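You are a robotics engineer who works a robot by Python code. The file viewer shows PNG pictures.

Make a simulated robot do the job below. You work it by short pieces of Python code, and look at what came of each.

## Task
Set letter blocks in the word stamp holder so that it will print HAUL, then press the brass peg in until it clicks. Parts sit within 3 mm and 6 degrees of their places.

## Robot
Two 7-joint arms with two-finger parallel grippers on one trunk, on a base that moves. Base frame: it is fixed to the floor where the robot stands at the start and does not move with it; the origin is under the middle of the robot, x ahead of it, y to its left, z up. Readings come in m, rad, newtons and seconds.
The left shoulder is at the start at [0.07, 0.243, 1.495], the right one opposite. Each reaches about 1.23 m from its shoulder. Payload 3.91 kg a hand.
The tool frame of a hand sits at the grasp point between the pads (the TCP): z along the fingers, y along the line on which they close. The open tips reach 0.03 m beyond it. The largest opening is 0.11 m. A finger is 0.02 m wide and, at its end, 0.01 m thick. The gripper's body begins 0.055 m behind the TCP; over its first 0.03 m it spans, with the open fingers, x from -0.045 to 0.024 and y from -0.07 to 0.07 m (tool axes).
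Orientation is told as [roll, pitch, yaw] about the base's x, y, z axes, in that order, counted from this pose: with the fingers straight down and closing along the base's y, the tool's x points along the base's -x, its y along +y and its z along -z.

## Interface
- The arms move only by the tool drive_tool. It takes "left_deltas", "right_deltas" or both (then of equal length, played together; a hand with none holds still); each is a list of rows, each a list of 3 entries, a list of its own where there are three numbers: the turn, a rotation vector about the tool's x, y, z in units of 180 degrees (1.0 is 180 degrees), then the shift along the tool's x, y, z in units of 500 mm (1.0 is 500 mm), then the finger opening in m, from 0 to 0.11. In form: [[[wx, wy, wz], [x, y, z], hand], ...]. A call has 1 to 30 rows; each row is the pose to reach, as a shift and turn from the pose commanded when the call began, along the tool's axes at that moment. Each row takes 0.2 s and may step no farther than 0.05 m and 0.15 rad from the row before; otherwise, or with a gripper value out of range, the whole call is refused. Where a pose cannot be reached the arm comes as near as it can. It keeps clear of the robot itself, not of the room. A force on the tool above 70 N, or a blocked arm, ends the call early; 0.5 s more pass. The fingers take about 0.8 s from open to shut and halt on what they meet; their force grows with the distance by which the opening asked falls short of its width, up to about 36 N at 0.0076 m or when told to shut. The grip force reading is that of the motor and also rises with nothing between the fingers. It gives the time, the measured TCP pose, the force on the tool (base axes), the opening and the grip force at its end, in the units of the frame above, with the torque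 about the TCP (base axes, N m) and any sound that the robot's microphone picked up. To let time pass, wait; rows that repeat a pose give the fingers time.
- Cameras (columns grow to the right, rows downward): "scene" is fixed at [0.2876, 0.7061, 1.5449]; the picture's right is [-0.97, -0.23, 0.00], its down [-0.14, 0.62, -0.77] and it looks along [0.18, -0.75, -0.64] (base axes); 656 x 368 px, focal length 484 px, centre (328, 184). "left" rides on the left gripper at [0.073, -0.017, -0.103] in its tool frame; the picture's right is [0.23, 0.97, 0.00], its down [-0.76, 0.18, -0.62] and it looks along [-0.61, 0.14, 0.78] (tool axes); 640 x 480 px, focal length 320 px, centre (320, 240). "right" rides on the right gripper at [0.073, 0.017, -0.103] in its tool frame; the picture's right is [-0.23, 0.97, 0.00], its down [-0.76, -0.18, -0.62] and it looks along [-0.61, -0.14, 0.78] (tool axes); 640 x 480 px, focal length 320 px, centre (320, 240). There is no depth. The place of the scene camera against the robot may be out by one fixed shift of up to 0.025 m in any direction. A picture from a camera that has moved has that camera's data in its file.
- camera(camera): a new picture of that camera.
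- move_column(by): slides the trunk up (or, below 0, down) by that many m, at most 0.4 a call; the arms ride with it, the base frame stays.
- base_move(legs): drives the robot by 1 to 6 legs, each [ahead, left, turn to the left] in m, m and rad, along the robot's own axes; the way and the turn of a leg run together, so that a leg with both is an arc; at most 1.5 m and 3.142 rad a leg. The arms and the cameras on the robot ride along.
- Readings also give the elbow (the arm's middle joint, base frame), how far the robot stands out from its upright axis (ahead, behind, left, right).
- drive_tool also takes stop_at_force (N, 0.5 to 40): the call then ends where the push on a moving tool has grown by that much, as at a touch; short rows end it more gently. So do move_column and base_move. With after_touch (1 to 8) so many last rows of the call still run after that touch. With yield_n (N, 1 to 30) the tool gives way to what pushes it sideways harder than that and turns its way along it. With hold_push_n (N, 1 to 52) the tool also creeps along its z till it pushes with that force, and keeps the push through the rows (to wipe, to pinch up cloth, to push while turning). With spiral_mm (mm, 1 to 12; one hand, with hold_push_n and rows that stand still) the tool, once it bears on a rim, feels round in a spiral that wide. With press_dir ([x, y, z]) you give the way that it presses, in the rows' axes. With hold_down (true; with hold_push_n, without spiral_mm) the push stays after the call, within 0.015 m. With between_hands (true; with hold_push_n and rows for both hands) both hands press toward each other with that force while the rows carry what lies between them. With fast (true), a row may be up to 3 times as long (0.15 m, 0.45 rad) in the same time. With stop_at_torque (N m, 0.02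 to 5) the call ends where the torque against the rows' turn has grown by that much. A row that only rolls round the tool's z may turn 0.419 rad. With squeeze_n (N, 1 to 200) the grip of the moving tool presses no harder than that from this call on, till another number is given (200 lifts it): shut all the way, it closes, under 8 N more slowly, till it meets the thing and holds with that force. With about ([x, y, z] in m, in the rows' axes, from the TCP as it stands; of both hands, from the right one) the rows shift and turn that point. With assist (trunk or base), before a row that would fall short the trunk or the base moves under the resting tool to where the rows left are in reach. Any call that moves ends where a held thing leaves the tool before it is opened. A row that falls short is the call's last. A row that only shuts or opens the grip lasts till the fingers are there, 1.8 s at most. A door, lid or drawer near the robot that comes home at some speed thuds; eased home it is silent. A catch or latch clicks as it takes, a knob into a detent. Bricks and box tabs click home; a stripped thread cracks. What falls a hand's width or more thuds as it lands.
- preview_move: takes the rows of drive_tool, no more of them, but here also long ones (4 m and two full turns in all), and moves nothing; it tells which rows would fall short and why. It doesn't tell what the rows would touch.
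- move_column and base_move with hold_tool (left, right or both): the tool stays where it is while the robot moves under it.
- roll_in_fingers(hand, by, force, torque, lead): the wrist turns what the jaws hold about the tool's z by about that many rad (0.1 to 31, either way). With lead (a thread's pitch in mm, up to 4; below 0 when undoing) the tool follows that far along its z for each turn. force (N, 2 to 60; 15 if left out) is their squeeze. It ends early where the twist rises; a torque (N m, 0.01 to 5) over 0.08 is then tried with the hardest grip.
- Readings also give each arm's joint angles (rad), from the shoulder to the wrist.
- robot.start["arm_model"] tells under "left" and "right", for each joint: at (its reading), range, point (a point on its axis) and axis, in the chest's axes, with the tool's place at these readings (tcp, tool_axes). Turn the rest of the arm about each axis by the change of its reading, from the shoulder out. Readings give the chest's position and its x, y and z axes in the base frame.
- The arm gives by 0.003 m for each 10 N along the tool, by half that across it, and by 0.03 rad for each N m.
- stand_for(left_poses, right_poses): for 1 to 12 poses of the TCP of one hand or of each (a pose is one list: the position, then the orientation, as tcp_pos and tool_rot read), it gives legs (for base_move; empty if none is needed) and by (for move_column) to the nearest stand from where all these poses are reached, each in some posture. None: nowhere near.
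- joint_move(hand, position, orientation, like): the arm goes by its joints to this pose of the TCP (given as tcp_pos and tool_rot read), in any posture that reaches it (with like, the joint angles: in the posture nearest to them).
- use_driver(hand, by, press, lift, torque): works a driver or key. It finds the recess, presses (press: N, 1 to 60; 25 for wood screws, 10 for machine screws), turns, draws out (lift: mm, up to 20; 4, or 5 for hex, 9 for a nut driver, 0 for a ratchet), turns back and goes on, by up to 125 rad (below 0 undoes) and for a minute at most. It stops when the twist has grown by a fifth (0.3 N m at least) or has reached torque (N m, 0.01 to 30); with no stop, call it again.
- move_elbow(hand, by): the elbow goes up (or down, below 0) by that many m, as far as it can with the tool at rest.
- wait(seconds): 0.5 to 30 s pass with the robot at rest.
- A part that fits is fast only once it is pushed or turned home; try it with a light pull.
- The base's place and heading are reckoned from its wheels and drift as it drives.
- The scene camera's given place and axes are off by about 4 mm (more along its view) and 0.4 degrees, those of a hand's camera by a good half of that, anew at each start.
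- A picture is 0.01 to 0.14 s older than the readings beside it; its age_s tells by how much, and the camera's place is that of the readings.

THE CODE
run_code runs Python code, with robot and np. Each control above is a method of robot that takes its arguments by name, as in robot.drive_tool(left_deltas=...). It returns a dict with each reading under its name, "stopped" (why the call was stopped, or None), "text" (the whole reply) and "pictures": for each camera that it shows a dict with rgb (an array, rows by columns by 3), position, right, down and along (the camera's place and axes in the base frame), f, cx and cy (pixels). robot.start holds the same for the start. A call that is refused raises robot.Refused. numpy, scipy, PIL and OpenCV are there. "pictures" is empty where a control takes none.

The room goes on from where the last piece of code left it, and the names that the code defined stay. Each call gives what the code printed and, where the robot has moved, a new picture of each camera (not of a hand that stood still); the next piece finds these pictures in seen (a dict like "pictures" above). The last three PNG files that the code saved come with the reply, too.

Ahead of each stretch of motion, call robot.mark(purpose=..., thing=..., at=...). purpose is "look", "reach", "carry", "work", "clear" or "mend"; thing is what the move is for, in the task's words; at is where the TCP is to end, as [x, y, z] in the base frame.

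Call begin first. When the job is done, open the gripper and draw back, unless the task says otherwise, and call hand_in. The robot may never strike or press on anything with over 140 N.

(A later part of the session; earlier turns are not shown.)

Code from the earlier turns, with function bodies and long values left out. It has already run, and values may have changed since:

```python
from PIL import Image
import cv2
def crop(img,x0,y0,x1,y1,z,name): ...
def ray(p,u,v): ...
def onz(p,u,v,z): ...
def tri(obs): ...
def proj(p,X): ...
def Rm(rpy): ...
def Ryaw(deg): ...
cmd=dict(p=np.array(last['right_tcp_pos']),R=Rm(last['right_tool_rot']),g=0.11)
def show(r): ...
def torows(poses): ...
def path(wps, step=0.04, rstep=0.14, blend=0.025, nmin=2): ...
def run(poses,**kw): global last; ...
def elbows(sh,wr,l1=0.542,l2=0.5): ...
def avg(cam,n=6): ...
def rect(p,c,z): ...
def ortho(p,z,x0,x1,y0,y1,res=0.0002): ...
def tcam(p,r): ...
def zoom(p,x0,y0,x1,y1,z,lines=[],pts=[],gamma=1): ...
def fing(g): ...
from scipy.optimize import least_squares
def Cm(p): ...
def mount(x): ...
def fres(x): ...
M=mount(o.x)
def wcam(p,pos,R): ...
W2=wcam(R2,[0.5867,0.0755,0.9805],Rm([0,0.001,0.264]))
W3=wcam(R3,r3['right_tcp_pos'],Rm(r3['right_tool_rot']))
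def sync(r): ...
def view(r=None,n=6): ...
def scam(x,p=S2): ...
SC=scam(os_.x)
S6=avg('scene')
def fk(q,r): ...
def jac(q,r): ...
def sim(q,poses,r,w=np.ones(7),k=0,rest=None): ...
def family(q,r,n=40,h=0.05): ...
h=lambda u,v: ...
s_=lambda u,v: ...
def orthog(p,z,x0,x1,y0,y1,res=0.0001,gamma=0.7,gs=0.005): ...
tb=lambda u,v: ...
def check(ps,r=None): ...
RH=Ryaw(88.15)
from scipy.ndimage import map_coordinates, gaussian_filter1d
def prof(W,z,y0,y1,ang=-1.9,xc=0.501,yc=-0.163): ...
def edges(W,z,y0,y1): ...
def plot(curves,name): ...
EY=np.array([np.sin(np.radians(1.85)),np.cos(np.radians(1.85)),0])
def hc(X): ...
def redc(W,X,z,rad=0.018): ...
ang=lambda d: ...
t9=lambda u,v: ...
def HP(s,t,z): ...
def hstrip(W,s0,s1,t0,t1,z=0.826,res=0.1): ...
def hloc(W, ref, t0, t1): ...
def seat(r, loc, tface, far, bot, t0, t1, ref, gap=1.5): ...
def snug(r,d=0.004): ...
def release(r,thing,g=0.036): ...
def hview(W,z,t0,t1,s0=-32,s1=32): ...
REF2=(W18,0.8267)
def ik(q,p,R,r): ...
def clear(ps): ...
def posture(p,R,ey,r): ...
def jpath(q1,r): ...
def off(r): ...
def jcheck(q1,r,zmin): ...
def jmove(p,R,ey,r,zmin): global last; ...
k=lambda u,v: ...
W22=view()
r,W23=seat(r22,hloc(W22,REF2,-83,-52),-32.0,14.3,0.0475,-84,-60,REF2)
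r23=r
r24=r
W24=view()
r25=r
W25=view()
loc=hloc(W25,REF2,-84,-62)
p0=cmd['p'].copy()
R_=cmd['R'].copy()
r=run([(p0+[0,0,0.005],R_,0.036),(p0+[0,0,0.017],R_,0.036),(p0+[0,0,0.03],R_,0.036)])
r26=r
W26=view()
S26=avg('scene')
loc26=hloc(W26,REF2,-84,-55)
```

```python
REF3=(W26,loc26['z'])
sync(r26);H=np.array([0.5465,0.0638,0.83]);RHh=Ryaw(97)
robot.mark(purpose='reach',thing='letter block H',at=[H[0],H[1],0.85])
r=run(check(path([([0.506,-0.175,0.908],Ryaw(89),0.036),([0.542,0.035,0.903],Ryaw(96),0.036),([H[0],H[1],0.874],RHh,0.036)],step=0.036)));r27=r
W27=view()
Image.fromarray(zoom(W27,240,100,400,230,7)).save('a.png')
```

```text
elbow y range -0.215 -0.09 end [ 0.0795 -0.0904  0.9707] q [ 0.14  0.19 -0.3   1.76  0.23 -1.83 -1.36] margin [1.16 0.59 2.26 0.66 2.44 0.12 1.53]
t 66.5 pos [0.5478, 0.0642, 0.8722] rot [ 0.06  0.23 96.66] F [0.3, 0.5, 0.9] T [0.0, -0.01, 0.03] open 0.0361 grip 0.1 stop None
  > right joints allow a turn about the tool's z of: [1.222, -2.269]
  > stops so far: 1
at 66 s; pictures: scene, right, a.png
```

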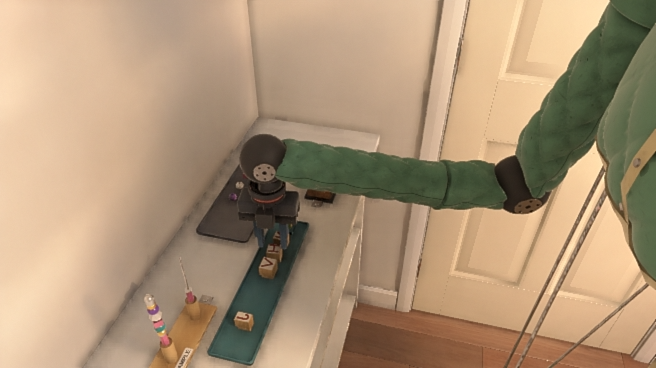

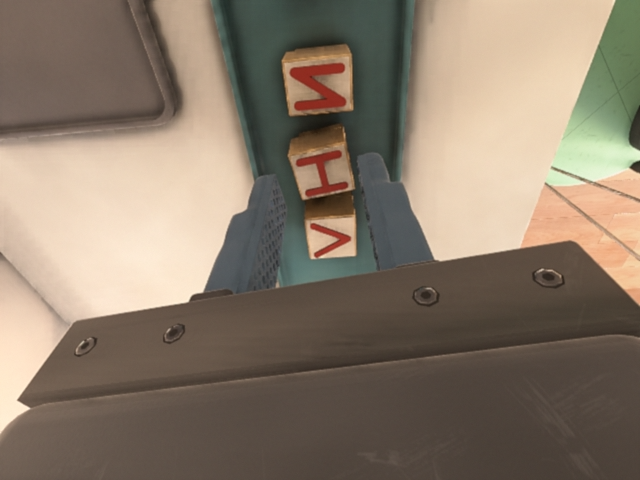

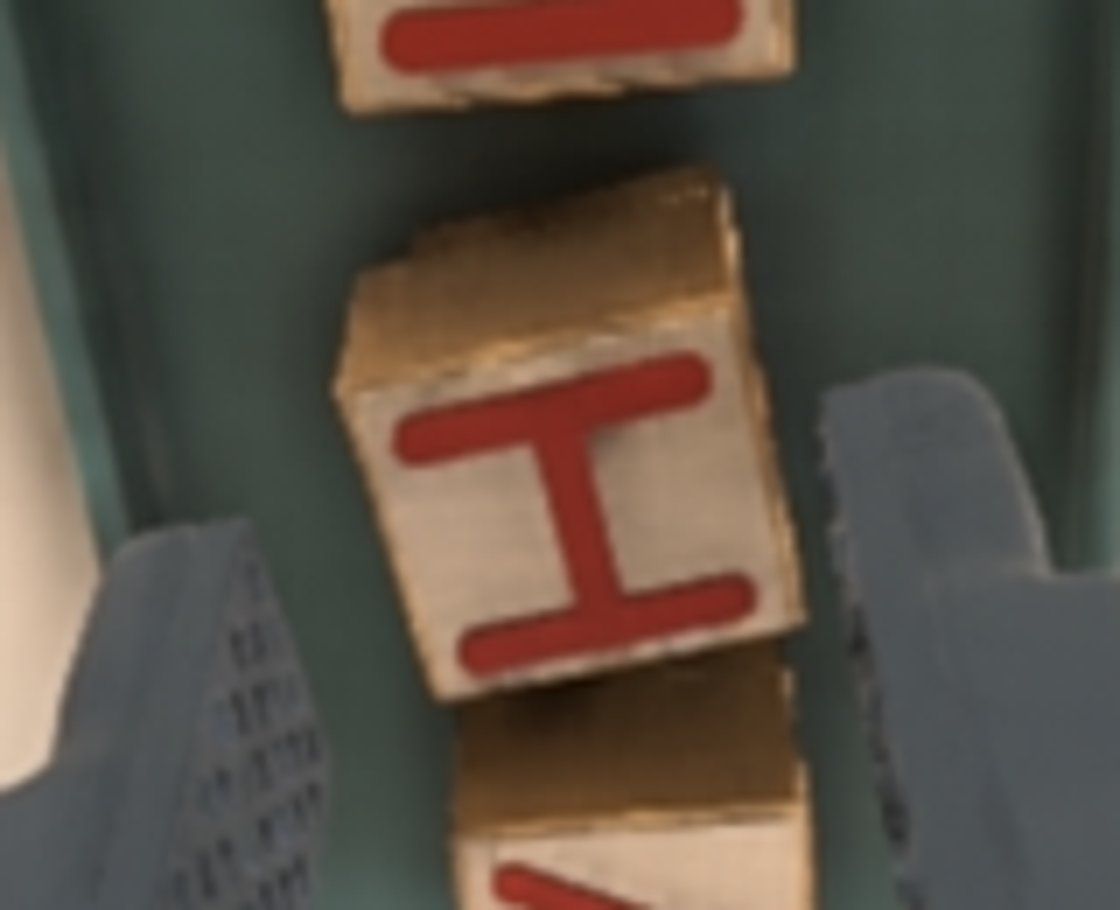

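```python
k=lambda u,v:(240+u/7,100+v/7)
X,m,l,a=rect(W27,[k(333,392),k(748,292),k(807,623),k(440,706)],0.83);print(m,l,a)
sync(r27);H=m;RHh=Ryaw(np.mean(a%90)+90)
r=run(check(path([([H[0],H[1],0.864],RHh,0.036),([H[0],H[1],0.8495],RHh,0.036)],step=0.008)),stop_at_force=5)
if not r['stopped']:
    r=run([(cmd['p'],cmd['R'],0.0)],squeeze_n=20)
    W28=view();r28=r
    Image.fromarray(zoom(W28,265,110,375,230,9,gamma=0.8)).save('a.png')
```

```text
[0.5464 0.0647 0.83  ] [0.0289 0.0255 0.0281 0.0258] [-172.3661   96.2118    8.2184  -81.9318]
elbow y range -0.09 -0.089 end [ 0.075  -0.089   0.9705] q [ 0.13  0.19 -0.31  1.72  0.22 -1.78 -1.37] margin [1.28 0.59 2.26 0.77 2.64 0.19 1.63]
t 67.9 pos [0.5455, 0.0647, 0.8505] rot [ 0.29 -0.29 97.63] F [1.0, 0.2, 0.1] T [0.02, 0.02, -0.01] open 0.0361 grip 0.1 stop None
  > right joints allow a turn about the tool's z of: [1.222, -2.269]
  > stops so far: 1
t 68.9 pos [0.5459, 0.0648, 0.8505] rot [ 0.06 -0.17 97.69] F [0.7, -0.6, 0.7] T [-0.01, -0.02, 0.02] open 0.027 grip 17.1 stop None
  > right joints allow a turn about the tool's z of: [1.222, -2.269]
  > stops so far: 1
at 69 s; pictures: scene, right, a.png
```

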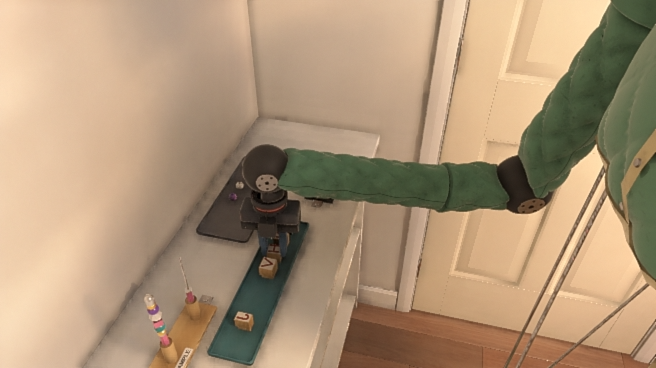

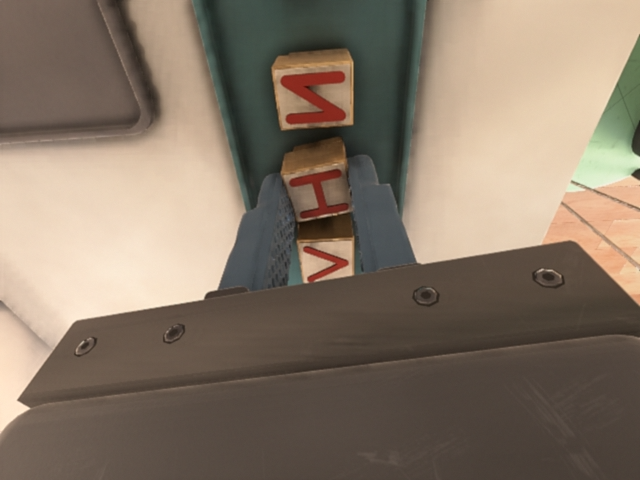

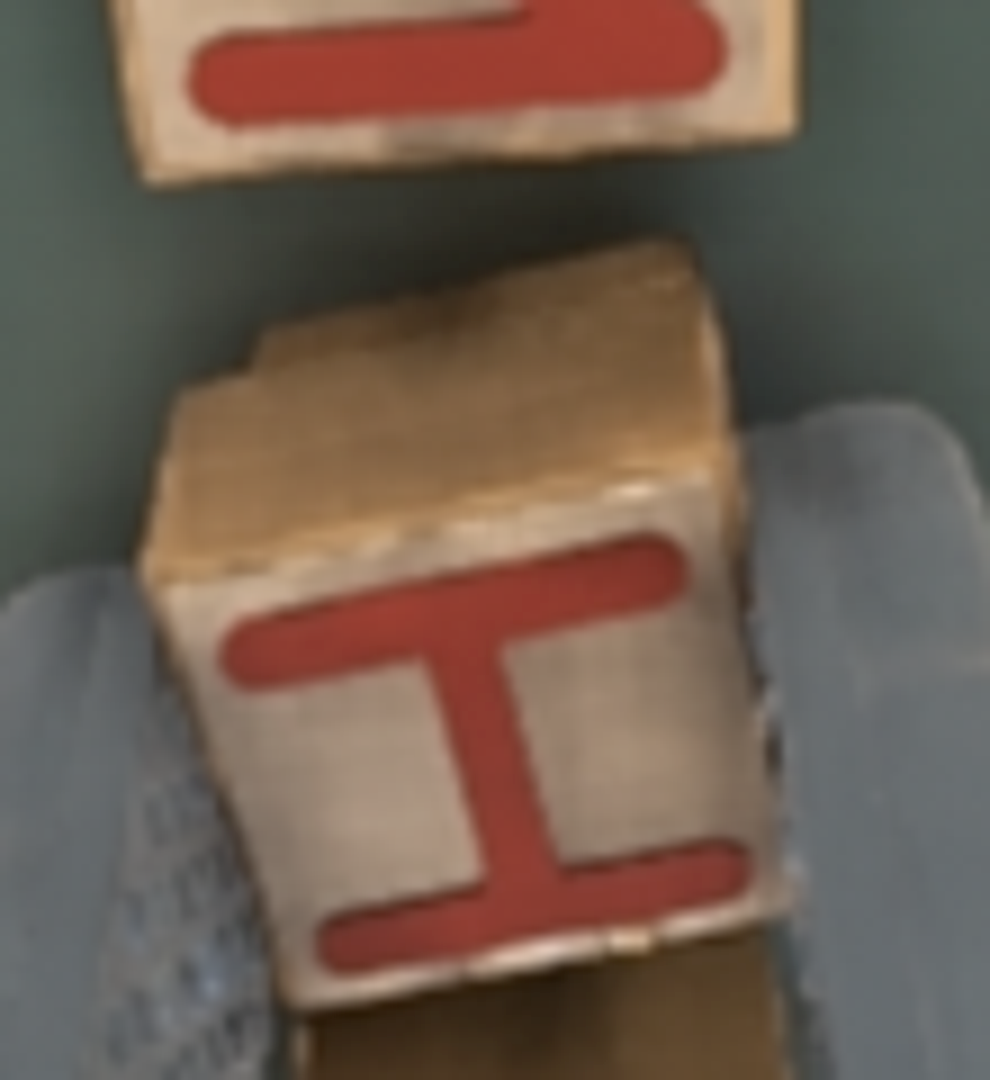

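```python
for z in (0.020,0.021):
    X,m,l,a=rect(M,[t9(138,568),t9(738,447),t9(800,912),t9(292,1014)],z);print(z,m,l,a,X[:,0])
def hloc2(W,ref=None,*a):
    w=edges(W,0.826,-0.163-0.106,-0.163-0.094)[1];z=W['position'][2]-(W['position'][2]-0.826)*57.05/w
    s=edges(W,z,-0.163-0.106,-0.163-0.094)[0]
    I=hstrip(W,s-10,s+10,-113,-101,z)[...,0].astype(float).mean(0);te=-101-0.1*np.argmax(gaussian_filter1d(I,3,order=1))
    return dict(s=s,te=round(float(te),2),dt=round(float(te-(ref or 0)),2),z=round(float(z),4))
for W in (W22,W23,W24,W25,W26): print(hloc2(W),hloc(W,REF2,-84,-62))
TE=hloc2(W26)['te']
sync(r28);p0=cmd['p'].copy()
robot.mark(purpose='carry',thing='letter block H',at=HP(1.5,-74,0.864).tolist())
r=run(check(path([(p0+[0,0,0.04],cmd['R'],0),(p0+[-0.005,-0.022,0.063],Ryaw(96),0),(HP(3,-42,0.912),Ryaw(89),0),(HP(1.5,-75.5,0.902),RH,0)],step=0.033)));r29=r
print(r['right_elbow'])
W29=view();print(hloc2(W29,TE),hc(r['right_tcp_pos']))
```

```text
0.02 [0.001  0.0001 0.02  ] [0.0284 0.0256 0.0269 0.0263] [  90.8036 -176.9053  -90.662    -0.211 ] [ 0.0142  0.0138 -0.0118 -0.0121]
0.021 [ 0.0004 -0.0001  0.021 ] [0.0286 0.0258 0.0271 0.0265] [  90.8036 -176.9053  -90.662    -0.211 ] [ 0.0137  0.0133 -0.0125 -0.0128]
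{'s': 1.38, 'te': -107.1, 'dt': -107.1, 'z': 0.8272} {'s': 1.38, 'dt': np.float64(0.6), 'z': np.float64(0.826), 'q': 0.88}
{'s': 1.73, 'te': -106.6, 'dt': -106.6, 'z': 0.8249} {'s': 1.68, 'dt': np.float64(1.2), 'z': np.float64(0.8245), 'q': 0.85}
{'s': 1.28, 'te': -106.5, 'dt': -106.5, 'z': 0.8256} {'s': 1.23, 'dt': np.float64(1.3), 'z': np.float64(0.8251), 'q': 0.84}
{'s': 1.35, 'te': -106.6, 'dt': -106.6, 'z': 0.8258} {'s': 1.28, 'dt': np.float64(1.2), 'z': np.float64(0.8251), 'q': 0.85}
{'s': 2.33, 'te': -107.4, 'dt': -107.4, 'z': 0.827} {'s': 2.25, 'dt': np.float64(0.4), 'z': np.float64(0.8263), 'q': 0.88}
elbow y range -0.235 -0.091 end [ 0.0066 -0.2346  1.0079] q [ 0.    0.45  0.08  1.79  0.46 -1.81 -1.51] margin [1.15 0.59 2.26 0.65 2.4  0.1  1.49]
t 71.9 pos [0.5007, -0.2382, 0.9012] rot [ 0.11  0.06 88.41] F [0.4, 0.1, -1.0] T [-0.02, 0.0, -0.04] open 0.027 grip 17.6 stop None
  > right joints allow a turn about the tool's z of: [2.443, -1.92]
  > stops so far: 1
[0.0006, -0.2348, 1.0069]
{'s': 1.83, 'te': -106.3, 'dt': 1.1, 'z': 0.8255} [  2.1 -75.2]
at 72 s; pictures: scene, right
```

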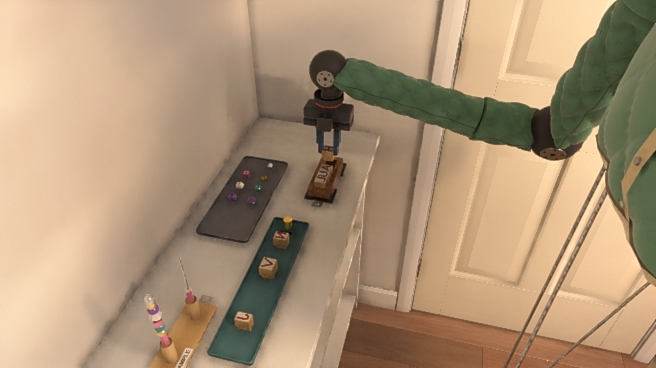

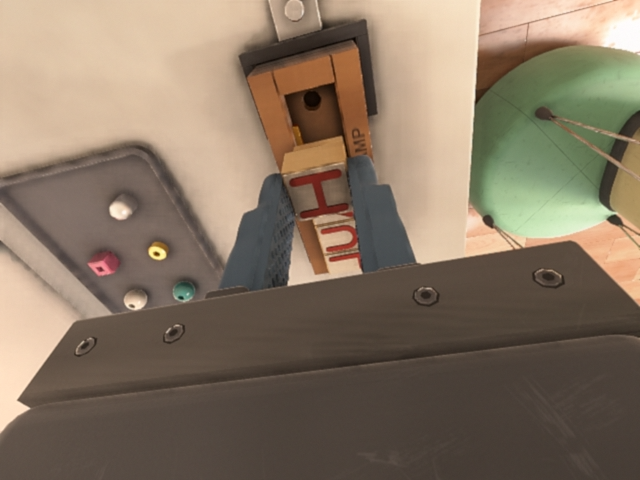

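```python
loc=hloc2(W29,TE);sync(r29);t=-74.3+loc['dt']-2.2;z=cmd['p'][2];bot=0.0485
r=run(check(path([(HP(loc['s'],t,z-0.004),RH,0),(HP(loc['s'],t,loc['z']+0.002+bot),RH,0)],step=0.006)),stop_at_force=5)
W30=view();loc=hloc2(W30,TE);print(loc,hc(r['right_tcp_pos']))
if not r['stopped'] and abs(loc['z']-0.826)<0.003 and abs(loc['dt'])<3:
    sync(r);t=-74.3+loc['dt']-1.5;z=cmd['p'][2]
    r=run(check(path([(HP(loc['s'],t,z-0.003),RH,0),(HP(loc['s'],t,loc['z']-0.015+bot),RH,0)],step=0.003)),stop_at_force=7)
    W30=view();loc=hloc2(W30,TE);print(loc,hc(r['right_tcp_pos']),'under rim',loc['z']-r['right_tcp_pos'][2]+bot,'gap',-74.3+loc['dt']-hc(r['right_tcp_pos'])[1])
r30=r
Image.fromarray(zoom(W30,250,70,395,280,5,gamma=0.7)).save('a.png')
```

```text
elbow y range -0.235 -0.231 end [ 0.0036 -0.2306  1.0052] q [-0.01  0.44  0.06  1.75  0.44 -1.76 -1.52] margin [1.15 0.84 2.49 0.72 2.41 0.21 1.48]
t 73.5 pos [0.5003, -0.2387, 0.8784] rot [ 0.06  0.11 87.78] F [-0.4, 0.1, 0.0] T [0.04, 0.0, -0.02] open 0.027 grip 17.7 stop None
  > right joints allow a turn about the tool's z of: [2.443, -1.92]
  > stops so far: 1
{'s': 1.85, 'te': -106.8, 'dt': 0.6, 'z': 0.8279} [  1.7 -75.7]
elbow y range -0.228 -0.225 end [ 0.0023 -0.2255  1.0032] q [-0.01  0.43  0.06  1.73  0.43 -1.73 -1.53] margin [1.14 0.83 2.5  0.76 2.43 0.24 1.47]
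t 75.5 pos [0.4992, -0.2389, 0.8633] rot [-0.23  0.06 88.35] F [-0.7, 0.3, 0.7] T [-0.02, 0.02, 0.02] open 0.027 grip 17.4 stop stopped in row 7 (right hand): the force on the tool changed by as much as was asked; the commanded pose now lies on the row's line, as far along as the tool got
  > right joints allow a turn about the tool's z of: [2.443, -1.92]
  > stops so far: 1
  > stopped in row 7 (right hand): the force on the tool changed by as much as was asked; the commanded pose now lies on the row's line, as far along as the tool got
{'s': 0.73, 'te': -107.4, 'dt': 0.0, 'z': 0.826} [  0.7 -75.9] under rim 0.011200000000000002 gap 1.6000000000000085
at 75 s; pictures: scene, right, a.png
```

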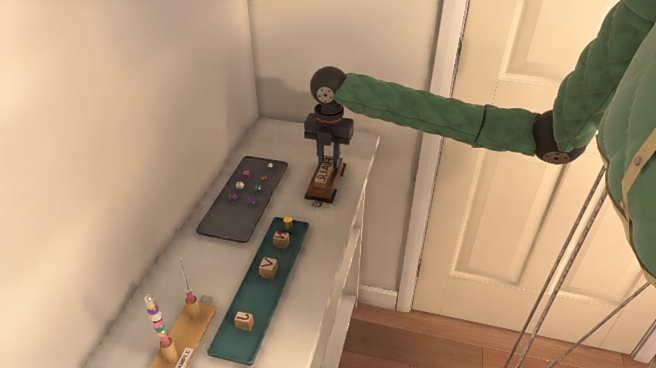

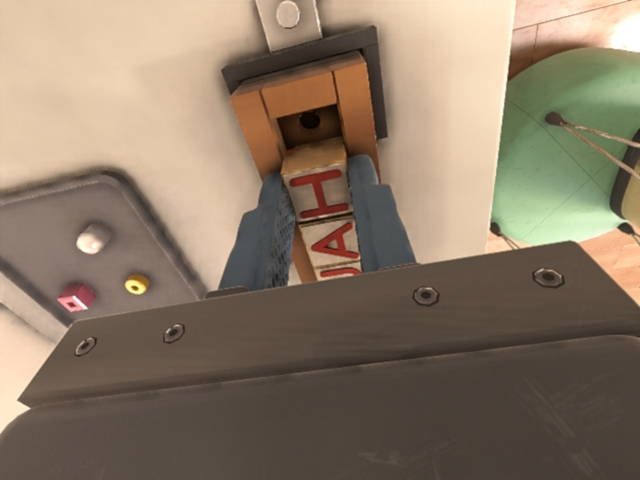

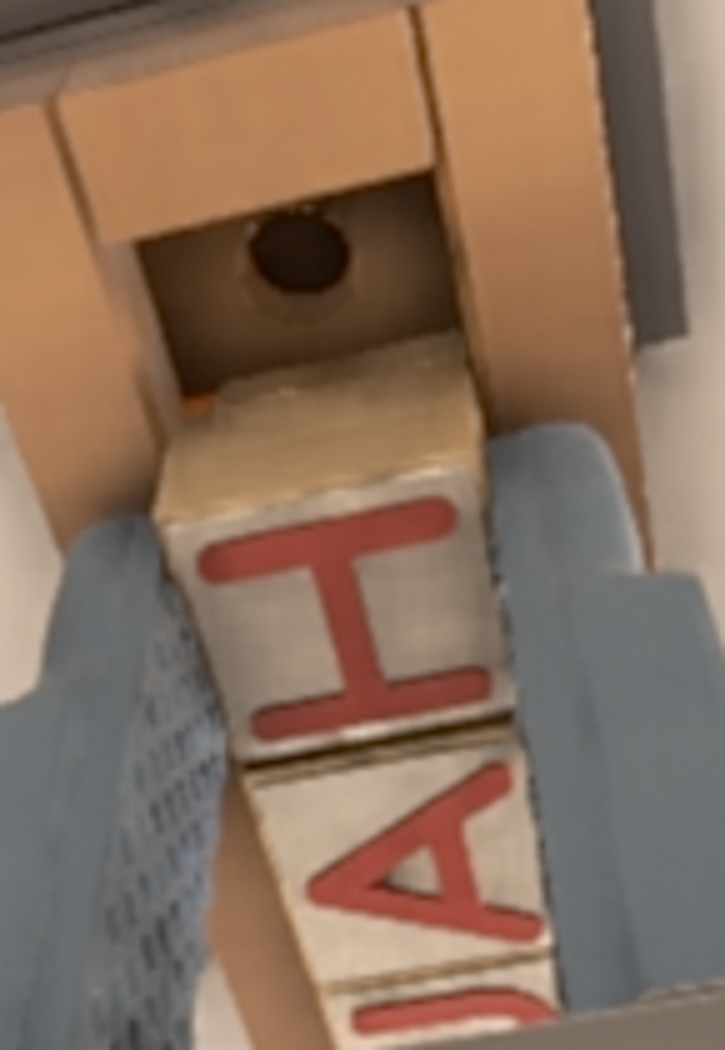

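```python
sync(r30)
r=run(check(path([(cmd['p']+EY*0.006,cmd['R'],0)],step=0.0012)),stop_at_force=6)
W=view();loc=hloc2(W,TE);print(loc,'gap',-74.3+loc['dt']-hc(r['right_tcp_pos'])[1])
if -74.3+loc['dt']-hc(r['right_tcp_pos'])[1]<0.8:
    r=release(r,'letter block H')
r31=r;W31=view();S31=avg('scene');loc31=hloc2(W31,TE);print(loc31)
Image.fromarray(hview(W31,loc31['z']+0.018,-112,22)).save('a.png')
Image.fromarray(np.hstack([hview(W,hloc2(W)['z']-0.0105,-120,-76) for W in (W26,W30,W31)])).save('b.png')
Image.fromarray(np.hstack([zoom(S,265,200,315,260,10) for S in (S6,S31)])).save('c.png')
```

```text
elbow y range -0.228 -0.226 end [ 0.0006 -0.2256  1.0031] q [-0.01  0.43  0.06  1.74  0.43 -1.73 -1.53] margin [1.14 0.83 2.5  0.77 2.43 0.27 1.47]
t 77.3 pos [0.5016, -0.2353, 0.8654] rot [-0.29  0.52 88.41] F [-1.0, -1.8, 0.0] T [-0.09, 0.02, 0.05] open 0.027 grip 17.8 stop stopped in row 7 (right hand): the force on the tool changed by as much as was asked; the commanded pose now lies on the row's line, as far along as the tool got
  > right joints allow a turn about the tool's z of: [2.443, -1.92]
  > stops so far: 1
  > stopped in row 7 (right hand): the force on the tool changed by as much as was asked; the commanded pose now lies on the row's line, as far along as the tool got
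{'s': 3.13, 'te': -106.3, 'dt': 1.1, 'z': 0.8274} gap -1.0
t 78.7 pos [0.4989, -0.2341, 0.8959] rot [-0.11  0.17 88.46] F [-0.4, 0.2, -0.2] T [0.02, -0.01, -0.01] open 0.0358 grip 0.1 stop None
  > right joints allow a turn about the tool's z of: [2.443, -1.92]
  > stops so far: 1
{'s': 0.98, 'te': -106.1, 'dt': 1.3, 'z': 0.8285}
at 79 s; pictures: scene, right, a.png, b.png, c.png
```

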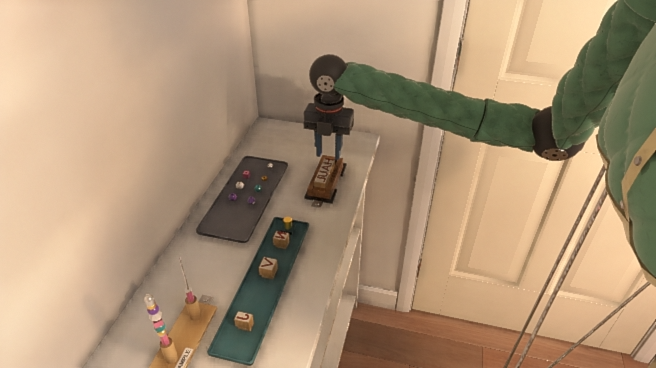

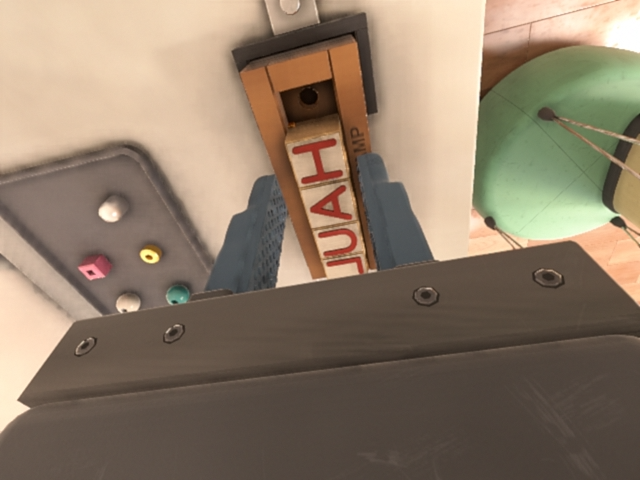

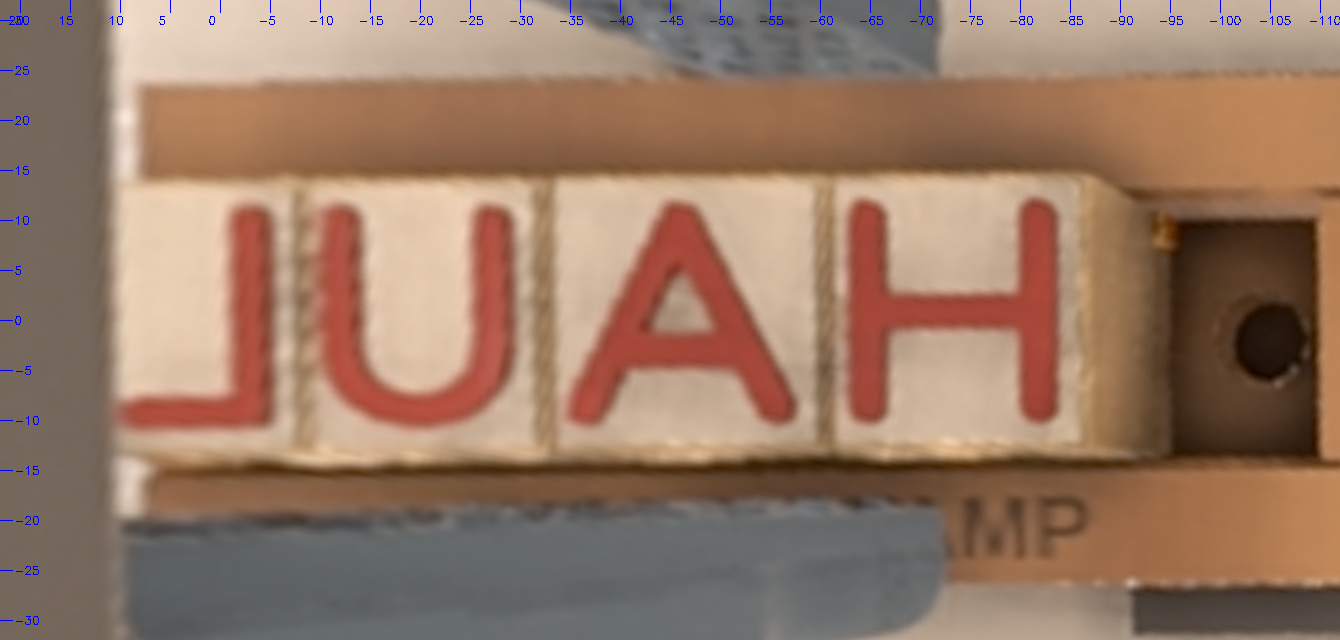

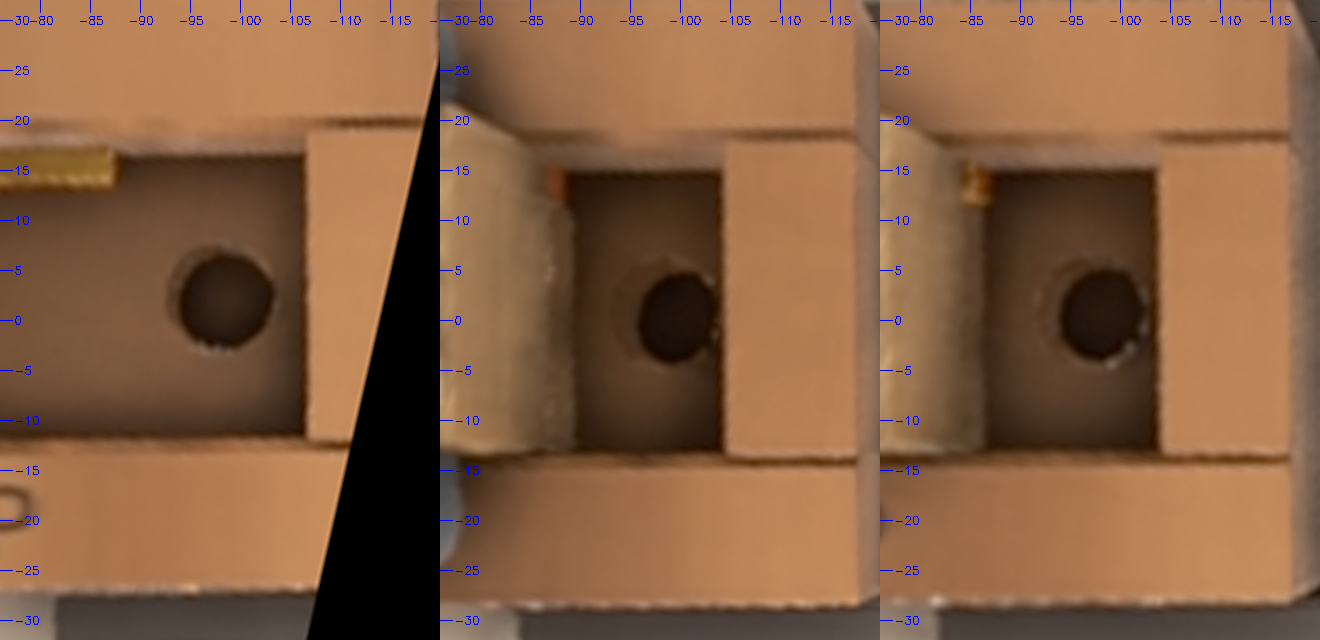

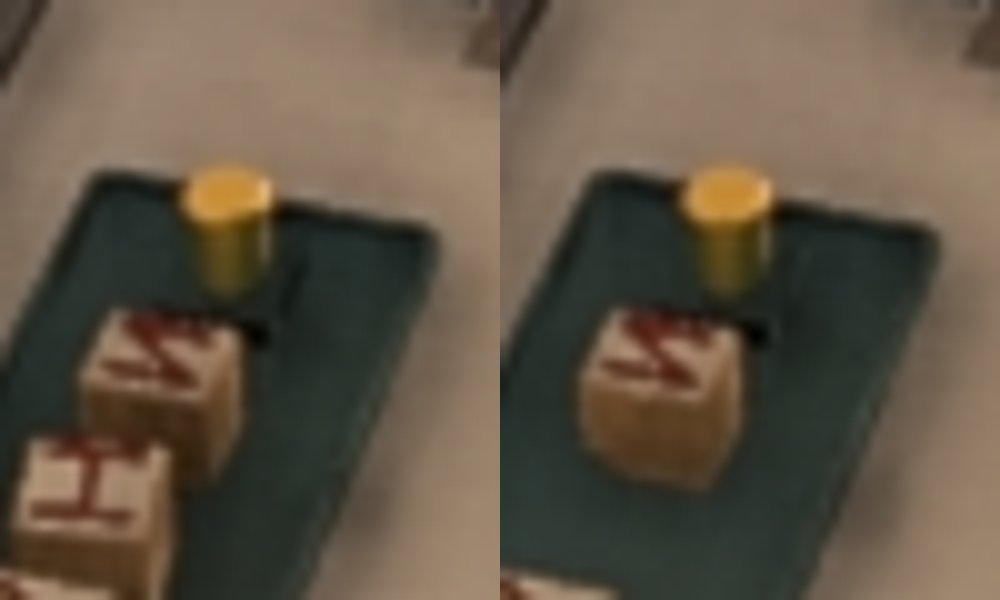

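```python
PG,e=tri([(W2,140+170/5,166/5),(W3,20+172/6,110+675/6)]);print(PG,e,tri([(W2,174,33.2),(W3,48.7,222.5),(SC,265+22.8,200+19.4)]))
print('socket top',tri([(W2,140+312/5,33/5),(W3,20+320/6,110+418/6)]),tri([(W2,140+340/5,268/5),(W3,20+497/6,110+630/6)]),tri([(W2,140+105/5,22/5),(W3,20+112/6,110+486/6)]))
print('dia',onz(W2,140+96/5,150/5,PG[2]),onz(W2,140+243/5,185/5,PG[2]))
sync(r31)
robot.mark(purpose='reach',thing='brass peg',at=[PG[0],PG[1]-0.003,PG[2]+0.019])
r=run(check(path([([0.505,-0.20,0.91],RH,0.034),([PG[0]-0.004,PG[1]-0.03,0.907],RH,0.032),([PG[0],PG[1]-0.003,PG[2]+0.044],RH,0.032)],step=0.036)));r32=r
W32=view()
Image.fromarray(zoom(W32,240,100,400,230,7,gamma=0.8)).save('a.png')
```

```text
[ 0.5422 -0.0224  0.8348] [0.0, 0.0] (array([ 0.5424, -0.0225,  0.834 ]), [0.0002, 0.0005, 0.0006])
socket top (array([ 0.5287, -0.0076,  0.8125]), [0.0002, 0.0002]) (array([ 0.5567, -0.009 ,  0.8126]), [0.0, 0.0]) (array([ 0.5284, -0.0358,  0.8123]), [0.0001, 0.0001])
dia [ 0.5408 -0.0316  0.8348] [ 0.544  -0.0133  0.8348]
elbow y range -0.229 -0.125 end [ 0.0606 -0.1252  0.9757] q [ 0.1   0.25 -0.18  1.78  0.27 -1.83 -1.31] margin [1.16 0.65 2.39 0.68 2.42 0.13 1.51]
t 80.6 pos [0.5441, -0.0266, 0.8774] rot [ 0.11 -0.23 87.89] F [-0.2, 0.4, 0.5] T [-0.05, 0.0, 0.03] open 0.033 grip 0.1 stop None
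  > right joints allow a turn about the tool's z of: [1.396, -2.269]
  > stops so far: 1
at 81 s; pictures: scene, right, a.png
```

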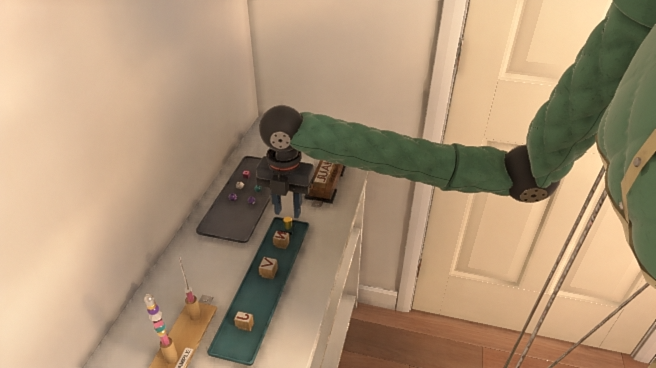

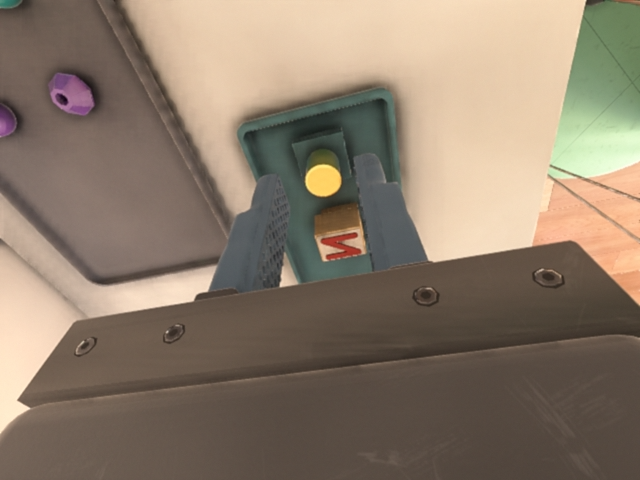

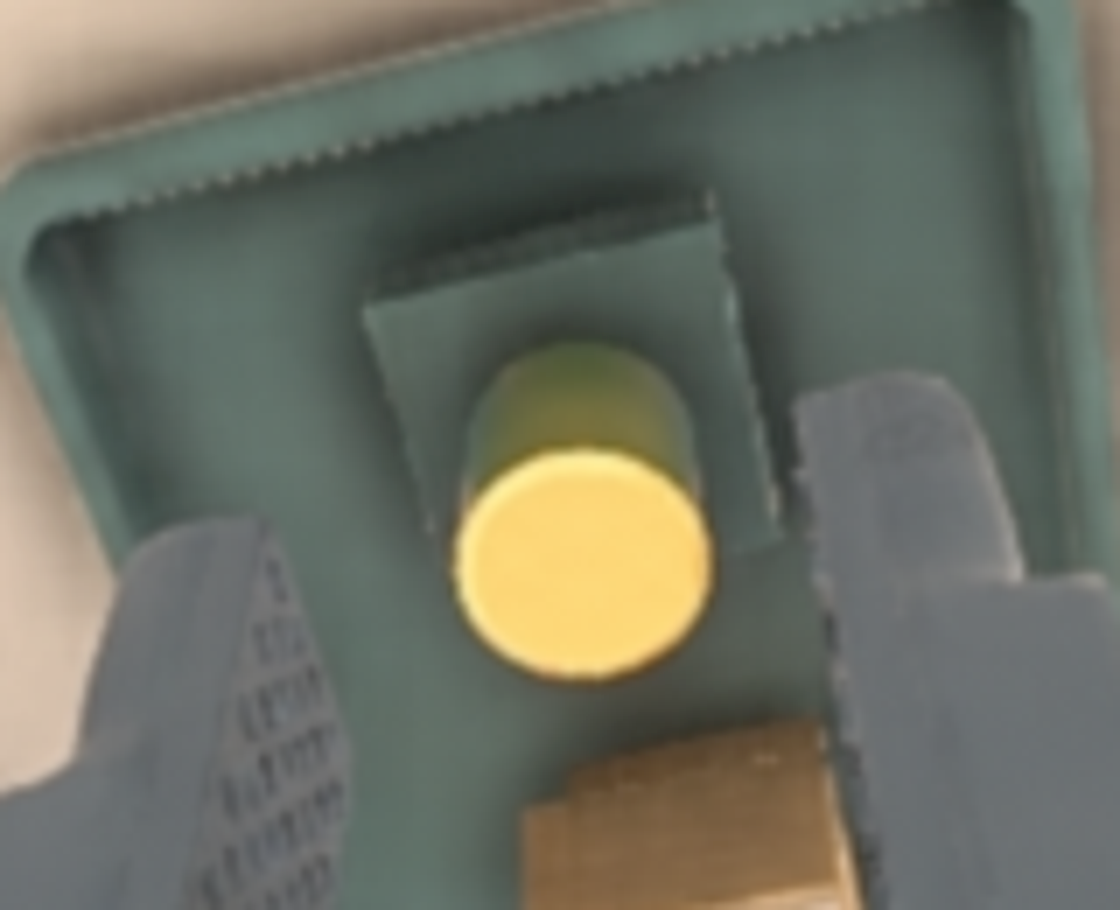

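```python
def pegtop(W,z,box=(285,140,360,215)):
    x0,y0,x1,y1=box;im=cv2.resize(W['rgb'][y0:y1,x0:x1],None,fx=8,fy=8,interpolation=cv2.INTER_CUBIC)
    m=((im[...,0]>165)&(im[...,1]>140)).astype(np.uint8)
    c=max(cv2.findContours(m,cv2.RETR_EXTERNAL,cv2.CHAIN_APPROX_NONE)[0],key=cv2.contourArea)[:,0]
    X=np.array([onz(W,x0+(u+.5)/8,y0+(v+.5)/8,z)[:2] for u,v in c])
    o=least_squares(lambda x:np.linalg.norm(X-x[:2],axis=1)-x[2],np.r_[X.mean(0),0.009]);return o.x,np.std(o.fun)
for z in (0.833,0.8345,0.836): print(z,pegtop(W32,z))
c=pegtop(W32,0.8345)[0];sync(r32);g=np.array([c[0],c[1],0.856])-EY*0.003
r=run(check(path([(g+[0,0,0.013],RH,0.033),(g,RH,0.026)],step=0.008)),stop_at_force=5)
if not r['stopped']:
    r=run([(cmd['p'],cmd['R'],0.0)],squeeze_n=200)
    W33=view();r33=r
    Image.fromarray(zoom(W33,265,110,375,230,9,gamma=0.8)).save('a.png')
```

```text
0.833 (array([ 0.5441, -0.0201,  0.0092]), np.float64(7.26004687015455e-05))
0.8345 (array([ 0.5439, -0.0209,  0.0091]), np.float64(7.185982730302927e-05))
0.836 (array([ 0.5437, -0.0217,  0.009 ]), np.float64(7.111918590451373e-05))
elbow y range -0.122 -0.12 end [ 0.0578 -0.1201  0.9745] q [ 0.1   0.24 -0.18  1.74  0.26 -1.79 -1.32] margin [1.25 0.64 2.38 0.75 2.6  0.19 1.68]
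t 82.0 pos [0.5416, -0.0246, 0.8563] rot [-0.06  0.11 88.41] F [0.7, 0.2, 0.3] T [0.04, -0.01, 0.02] open 0.026 grip 0.0 stop None
  > right joints allow a turn about the tool's z of: [1.396, -2.269]
  > stops so far: 1
t 82.5 pos [0.5416, -0.0241, 0.8564] rot [-0.06  0.11 88.41] F [0.1, -1.0, 0.6] T [-0.02, 0.03, 0.01] open 0.0166 grip 35.6 stop None
  > right joints allow a turn about the tool's z of: [1.396, -2.269]
  > stops so far: 1
at 83 s; pictures: scene, right, a.png
```

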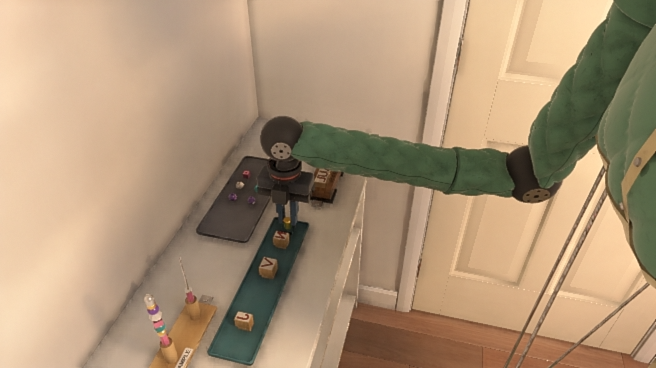

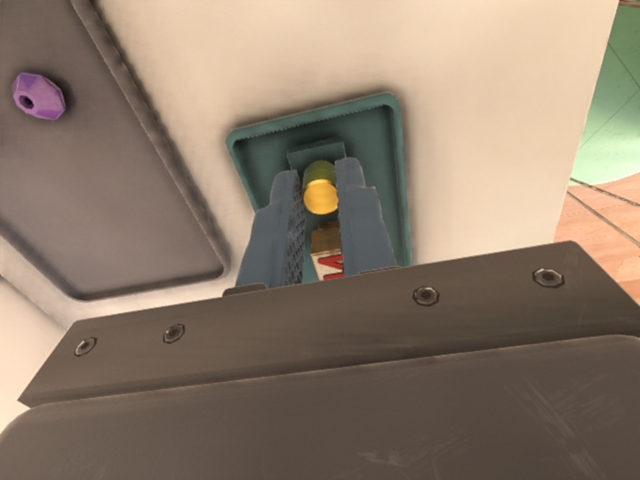

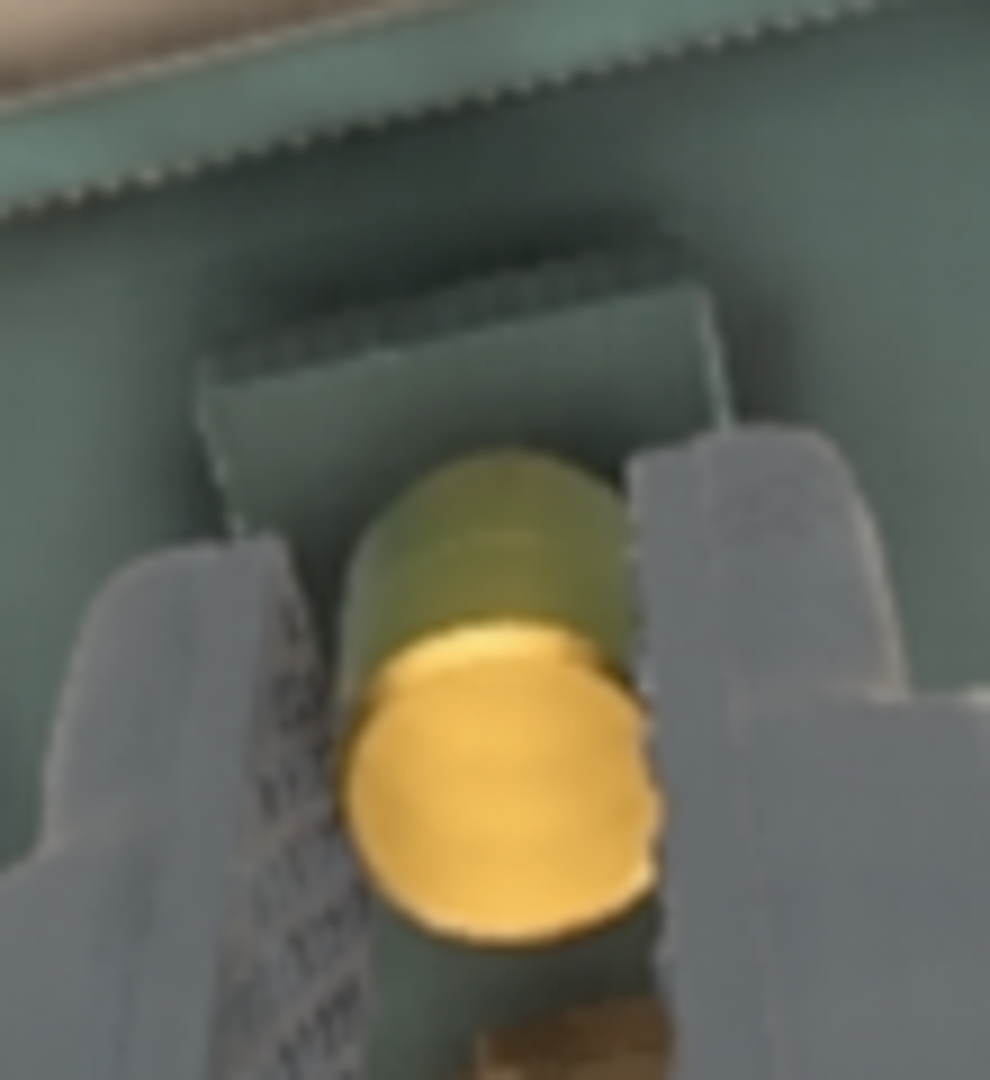

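```python
def circ(cam,pts,z,rad=None):
    X=np.array([onz(cam,u,v,z)[:2] for u,v in pts])
    if rad: return least_squares(lambda x:np.linalg.norm(X-x,axis=1)-rad,X.mean(0)-[0.005,0]).x
    return least_squares(lambda x:np.linalg.norm(X-x[:2],axis=1)-x[2],np.r_[X.mean(0),0.009]).x
for z in (0.021,0.022):
    print(circ(M,[t9(*a) for a in [(510,620),(410,655),(347,780),(385,895),(505,947),(620,905),(590,640)]],z),circ(M,[t9(*a) for a in [(510,450),(420,482),(365,545),(595,480)]],z+0.022,0.009))
sync(r33);p0=cmd['p'].copy()
robot.mark(purpose='carry',thing='brass peg',at=HP(1.5,-100,0.862).tolist())
r=run(check(path([(p0+[0,0,0.015],cmd['R'],0)],step=0.005)),stop_at_force=8)
if not r['stopped']:
    r=run(check(path([(p0+[0,0,0.04],RH,0),(p0+[-0.006,-0.03,0.067],RH,0),(HP(2,-72,0.922),RH,0),(HP(1.5,-100.5,0.908),RH,0)],step=0.033)))
r34=r;print(r['right_elbow'])
W34=view();S34=avg('scene');print(hloc2(W34,TE),hc(r['right_tcp_pos']))
Image.fromarray(zoom(W34,240,70,390,230,6,gamma=0.7)).save('a.png')
Image.fromarray(zoom(S34,290,120,360,210,10,gamma=0.8)).save('b.png')
```

```text
[-0.0021  0.0007  0.009 ] [-0.0034  0.0001]
[-0.0027  0.0006  0.0091] [-0.0038 -0.    ]
elbow y range -0.123 -0.122 end [ 0.0584 -0.1234  0.9755] q [ 0.1   0.25 -0.18  1.77  0.26 -1.81 -1.32] margin [1.25 0.65 2.38 0.75 2.6  0.19 1.68]
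t 83.9 pos [0.5447, -0.0227, 0.8724] rot [-0.06  0.11 88.41] F [-0.3, -0.8, -0.9] T [-0.03, 0.0, 0.02] open 0.0166 grip 36.3 stop None
  > right joints allow a turn about the tool's z of: [1.396, -2.269]
  > stops so far: 1
elbow y range -0.247 -0.125 end [ 0.0058 -0.2474  1.0155] q [-0.    0.47  0.1   1.78  0.48 -1.8  -1.54] margin [1.15 0.65 2.39 0.65 2.38 0.1  1.47]
t 86.4 pos [0.5005, -0.2642, 0.9074] rot [ 0.11 -0.29 87.83] F [-0.8, -0.4, 0.0] T [-0.03, 0.0, -0.02] open 0.0166 grip 36.6 stop None
  > right joints allow a turn about the tool's z of: [2.618, -1.92]
  > stops so far: 1
[-0.001, -0.243, 1.0136]
{'s': 1.95, 'te': -106.1, 'dt': 1.3, 'z': 0.8273} [   2.8 -101.2]
at 86 s; pictures: scene, right, a.png, b.png
```

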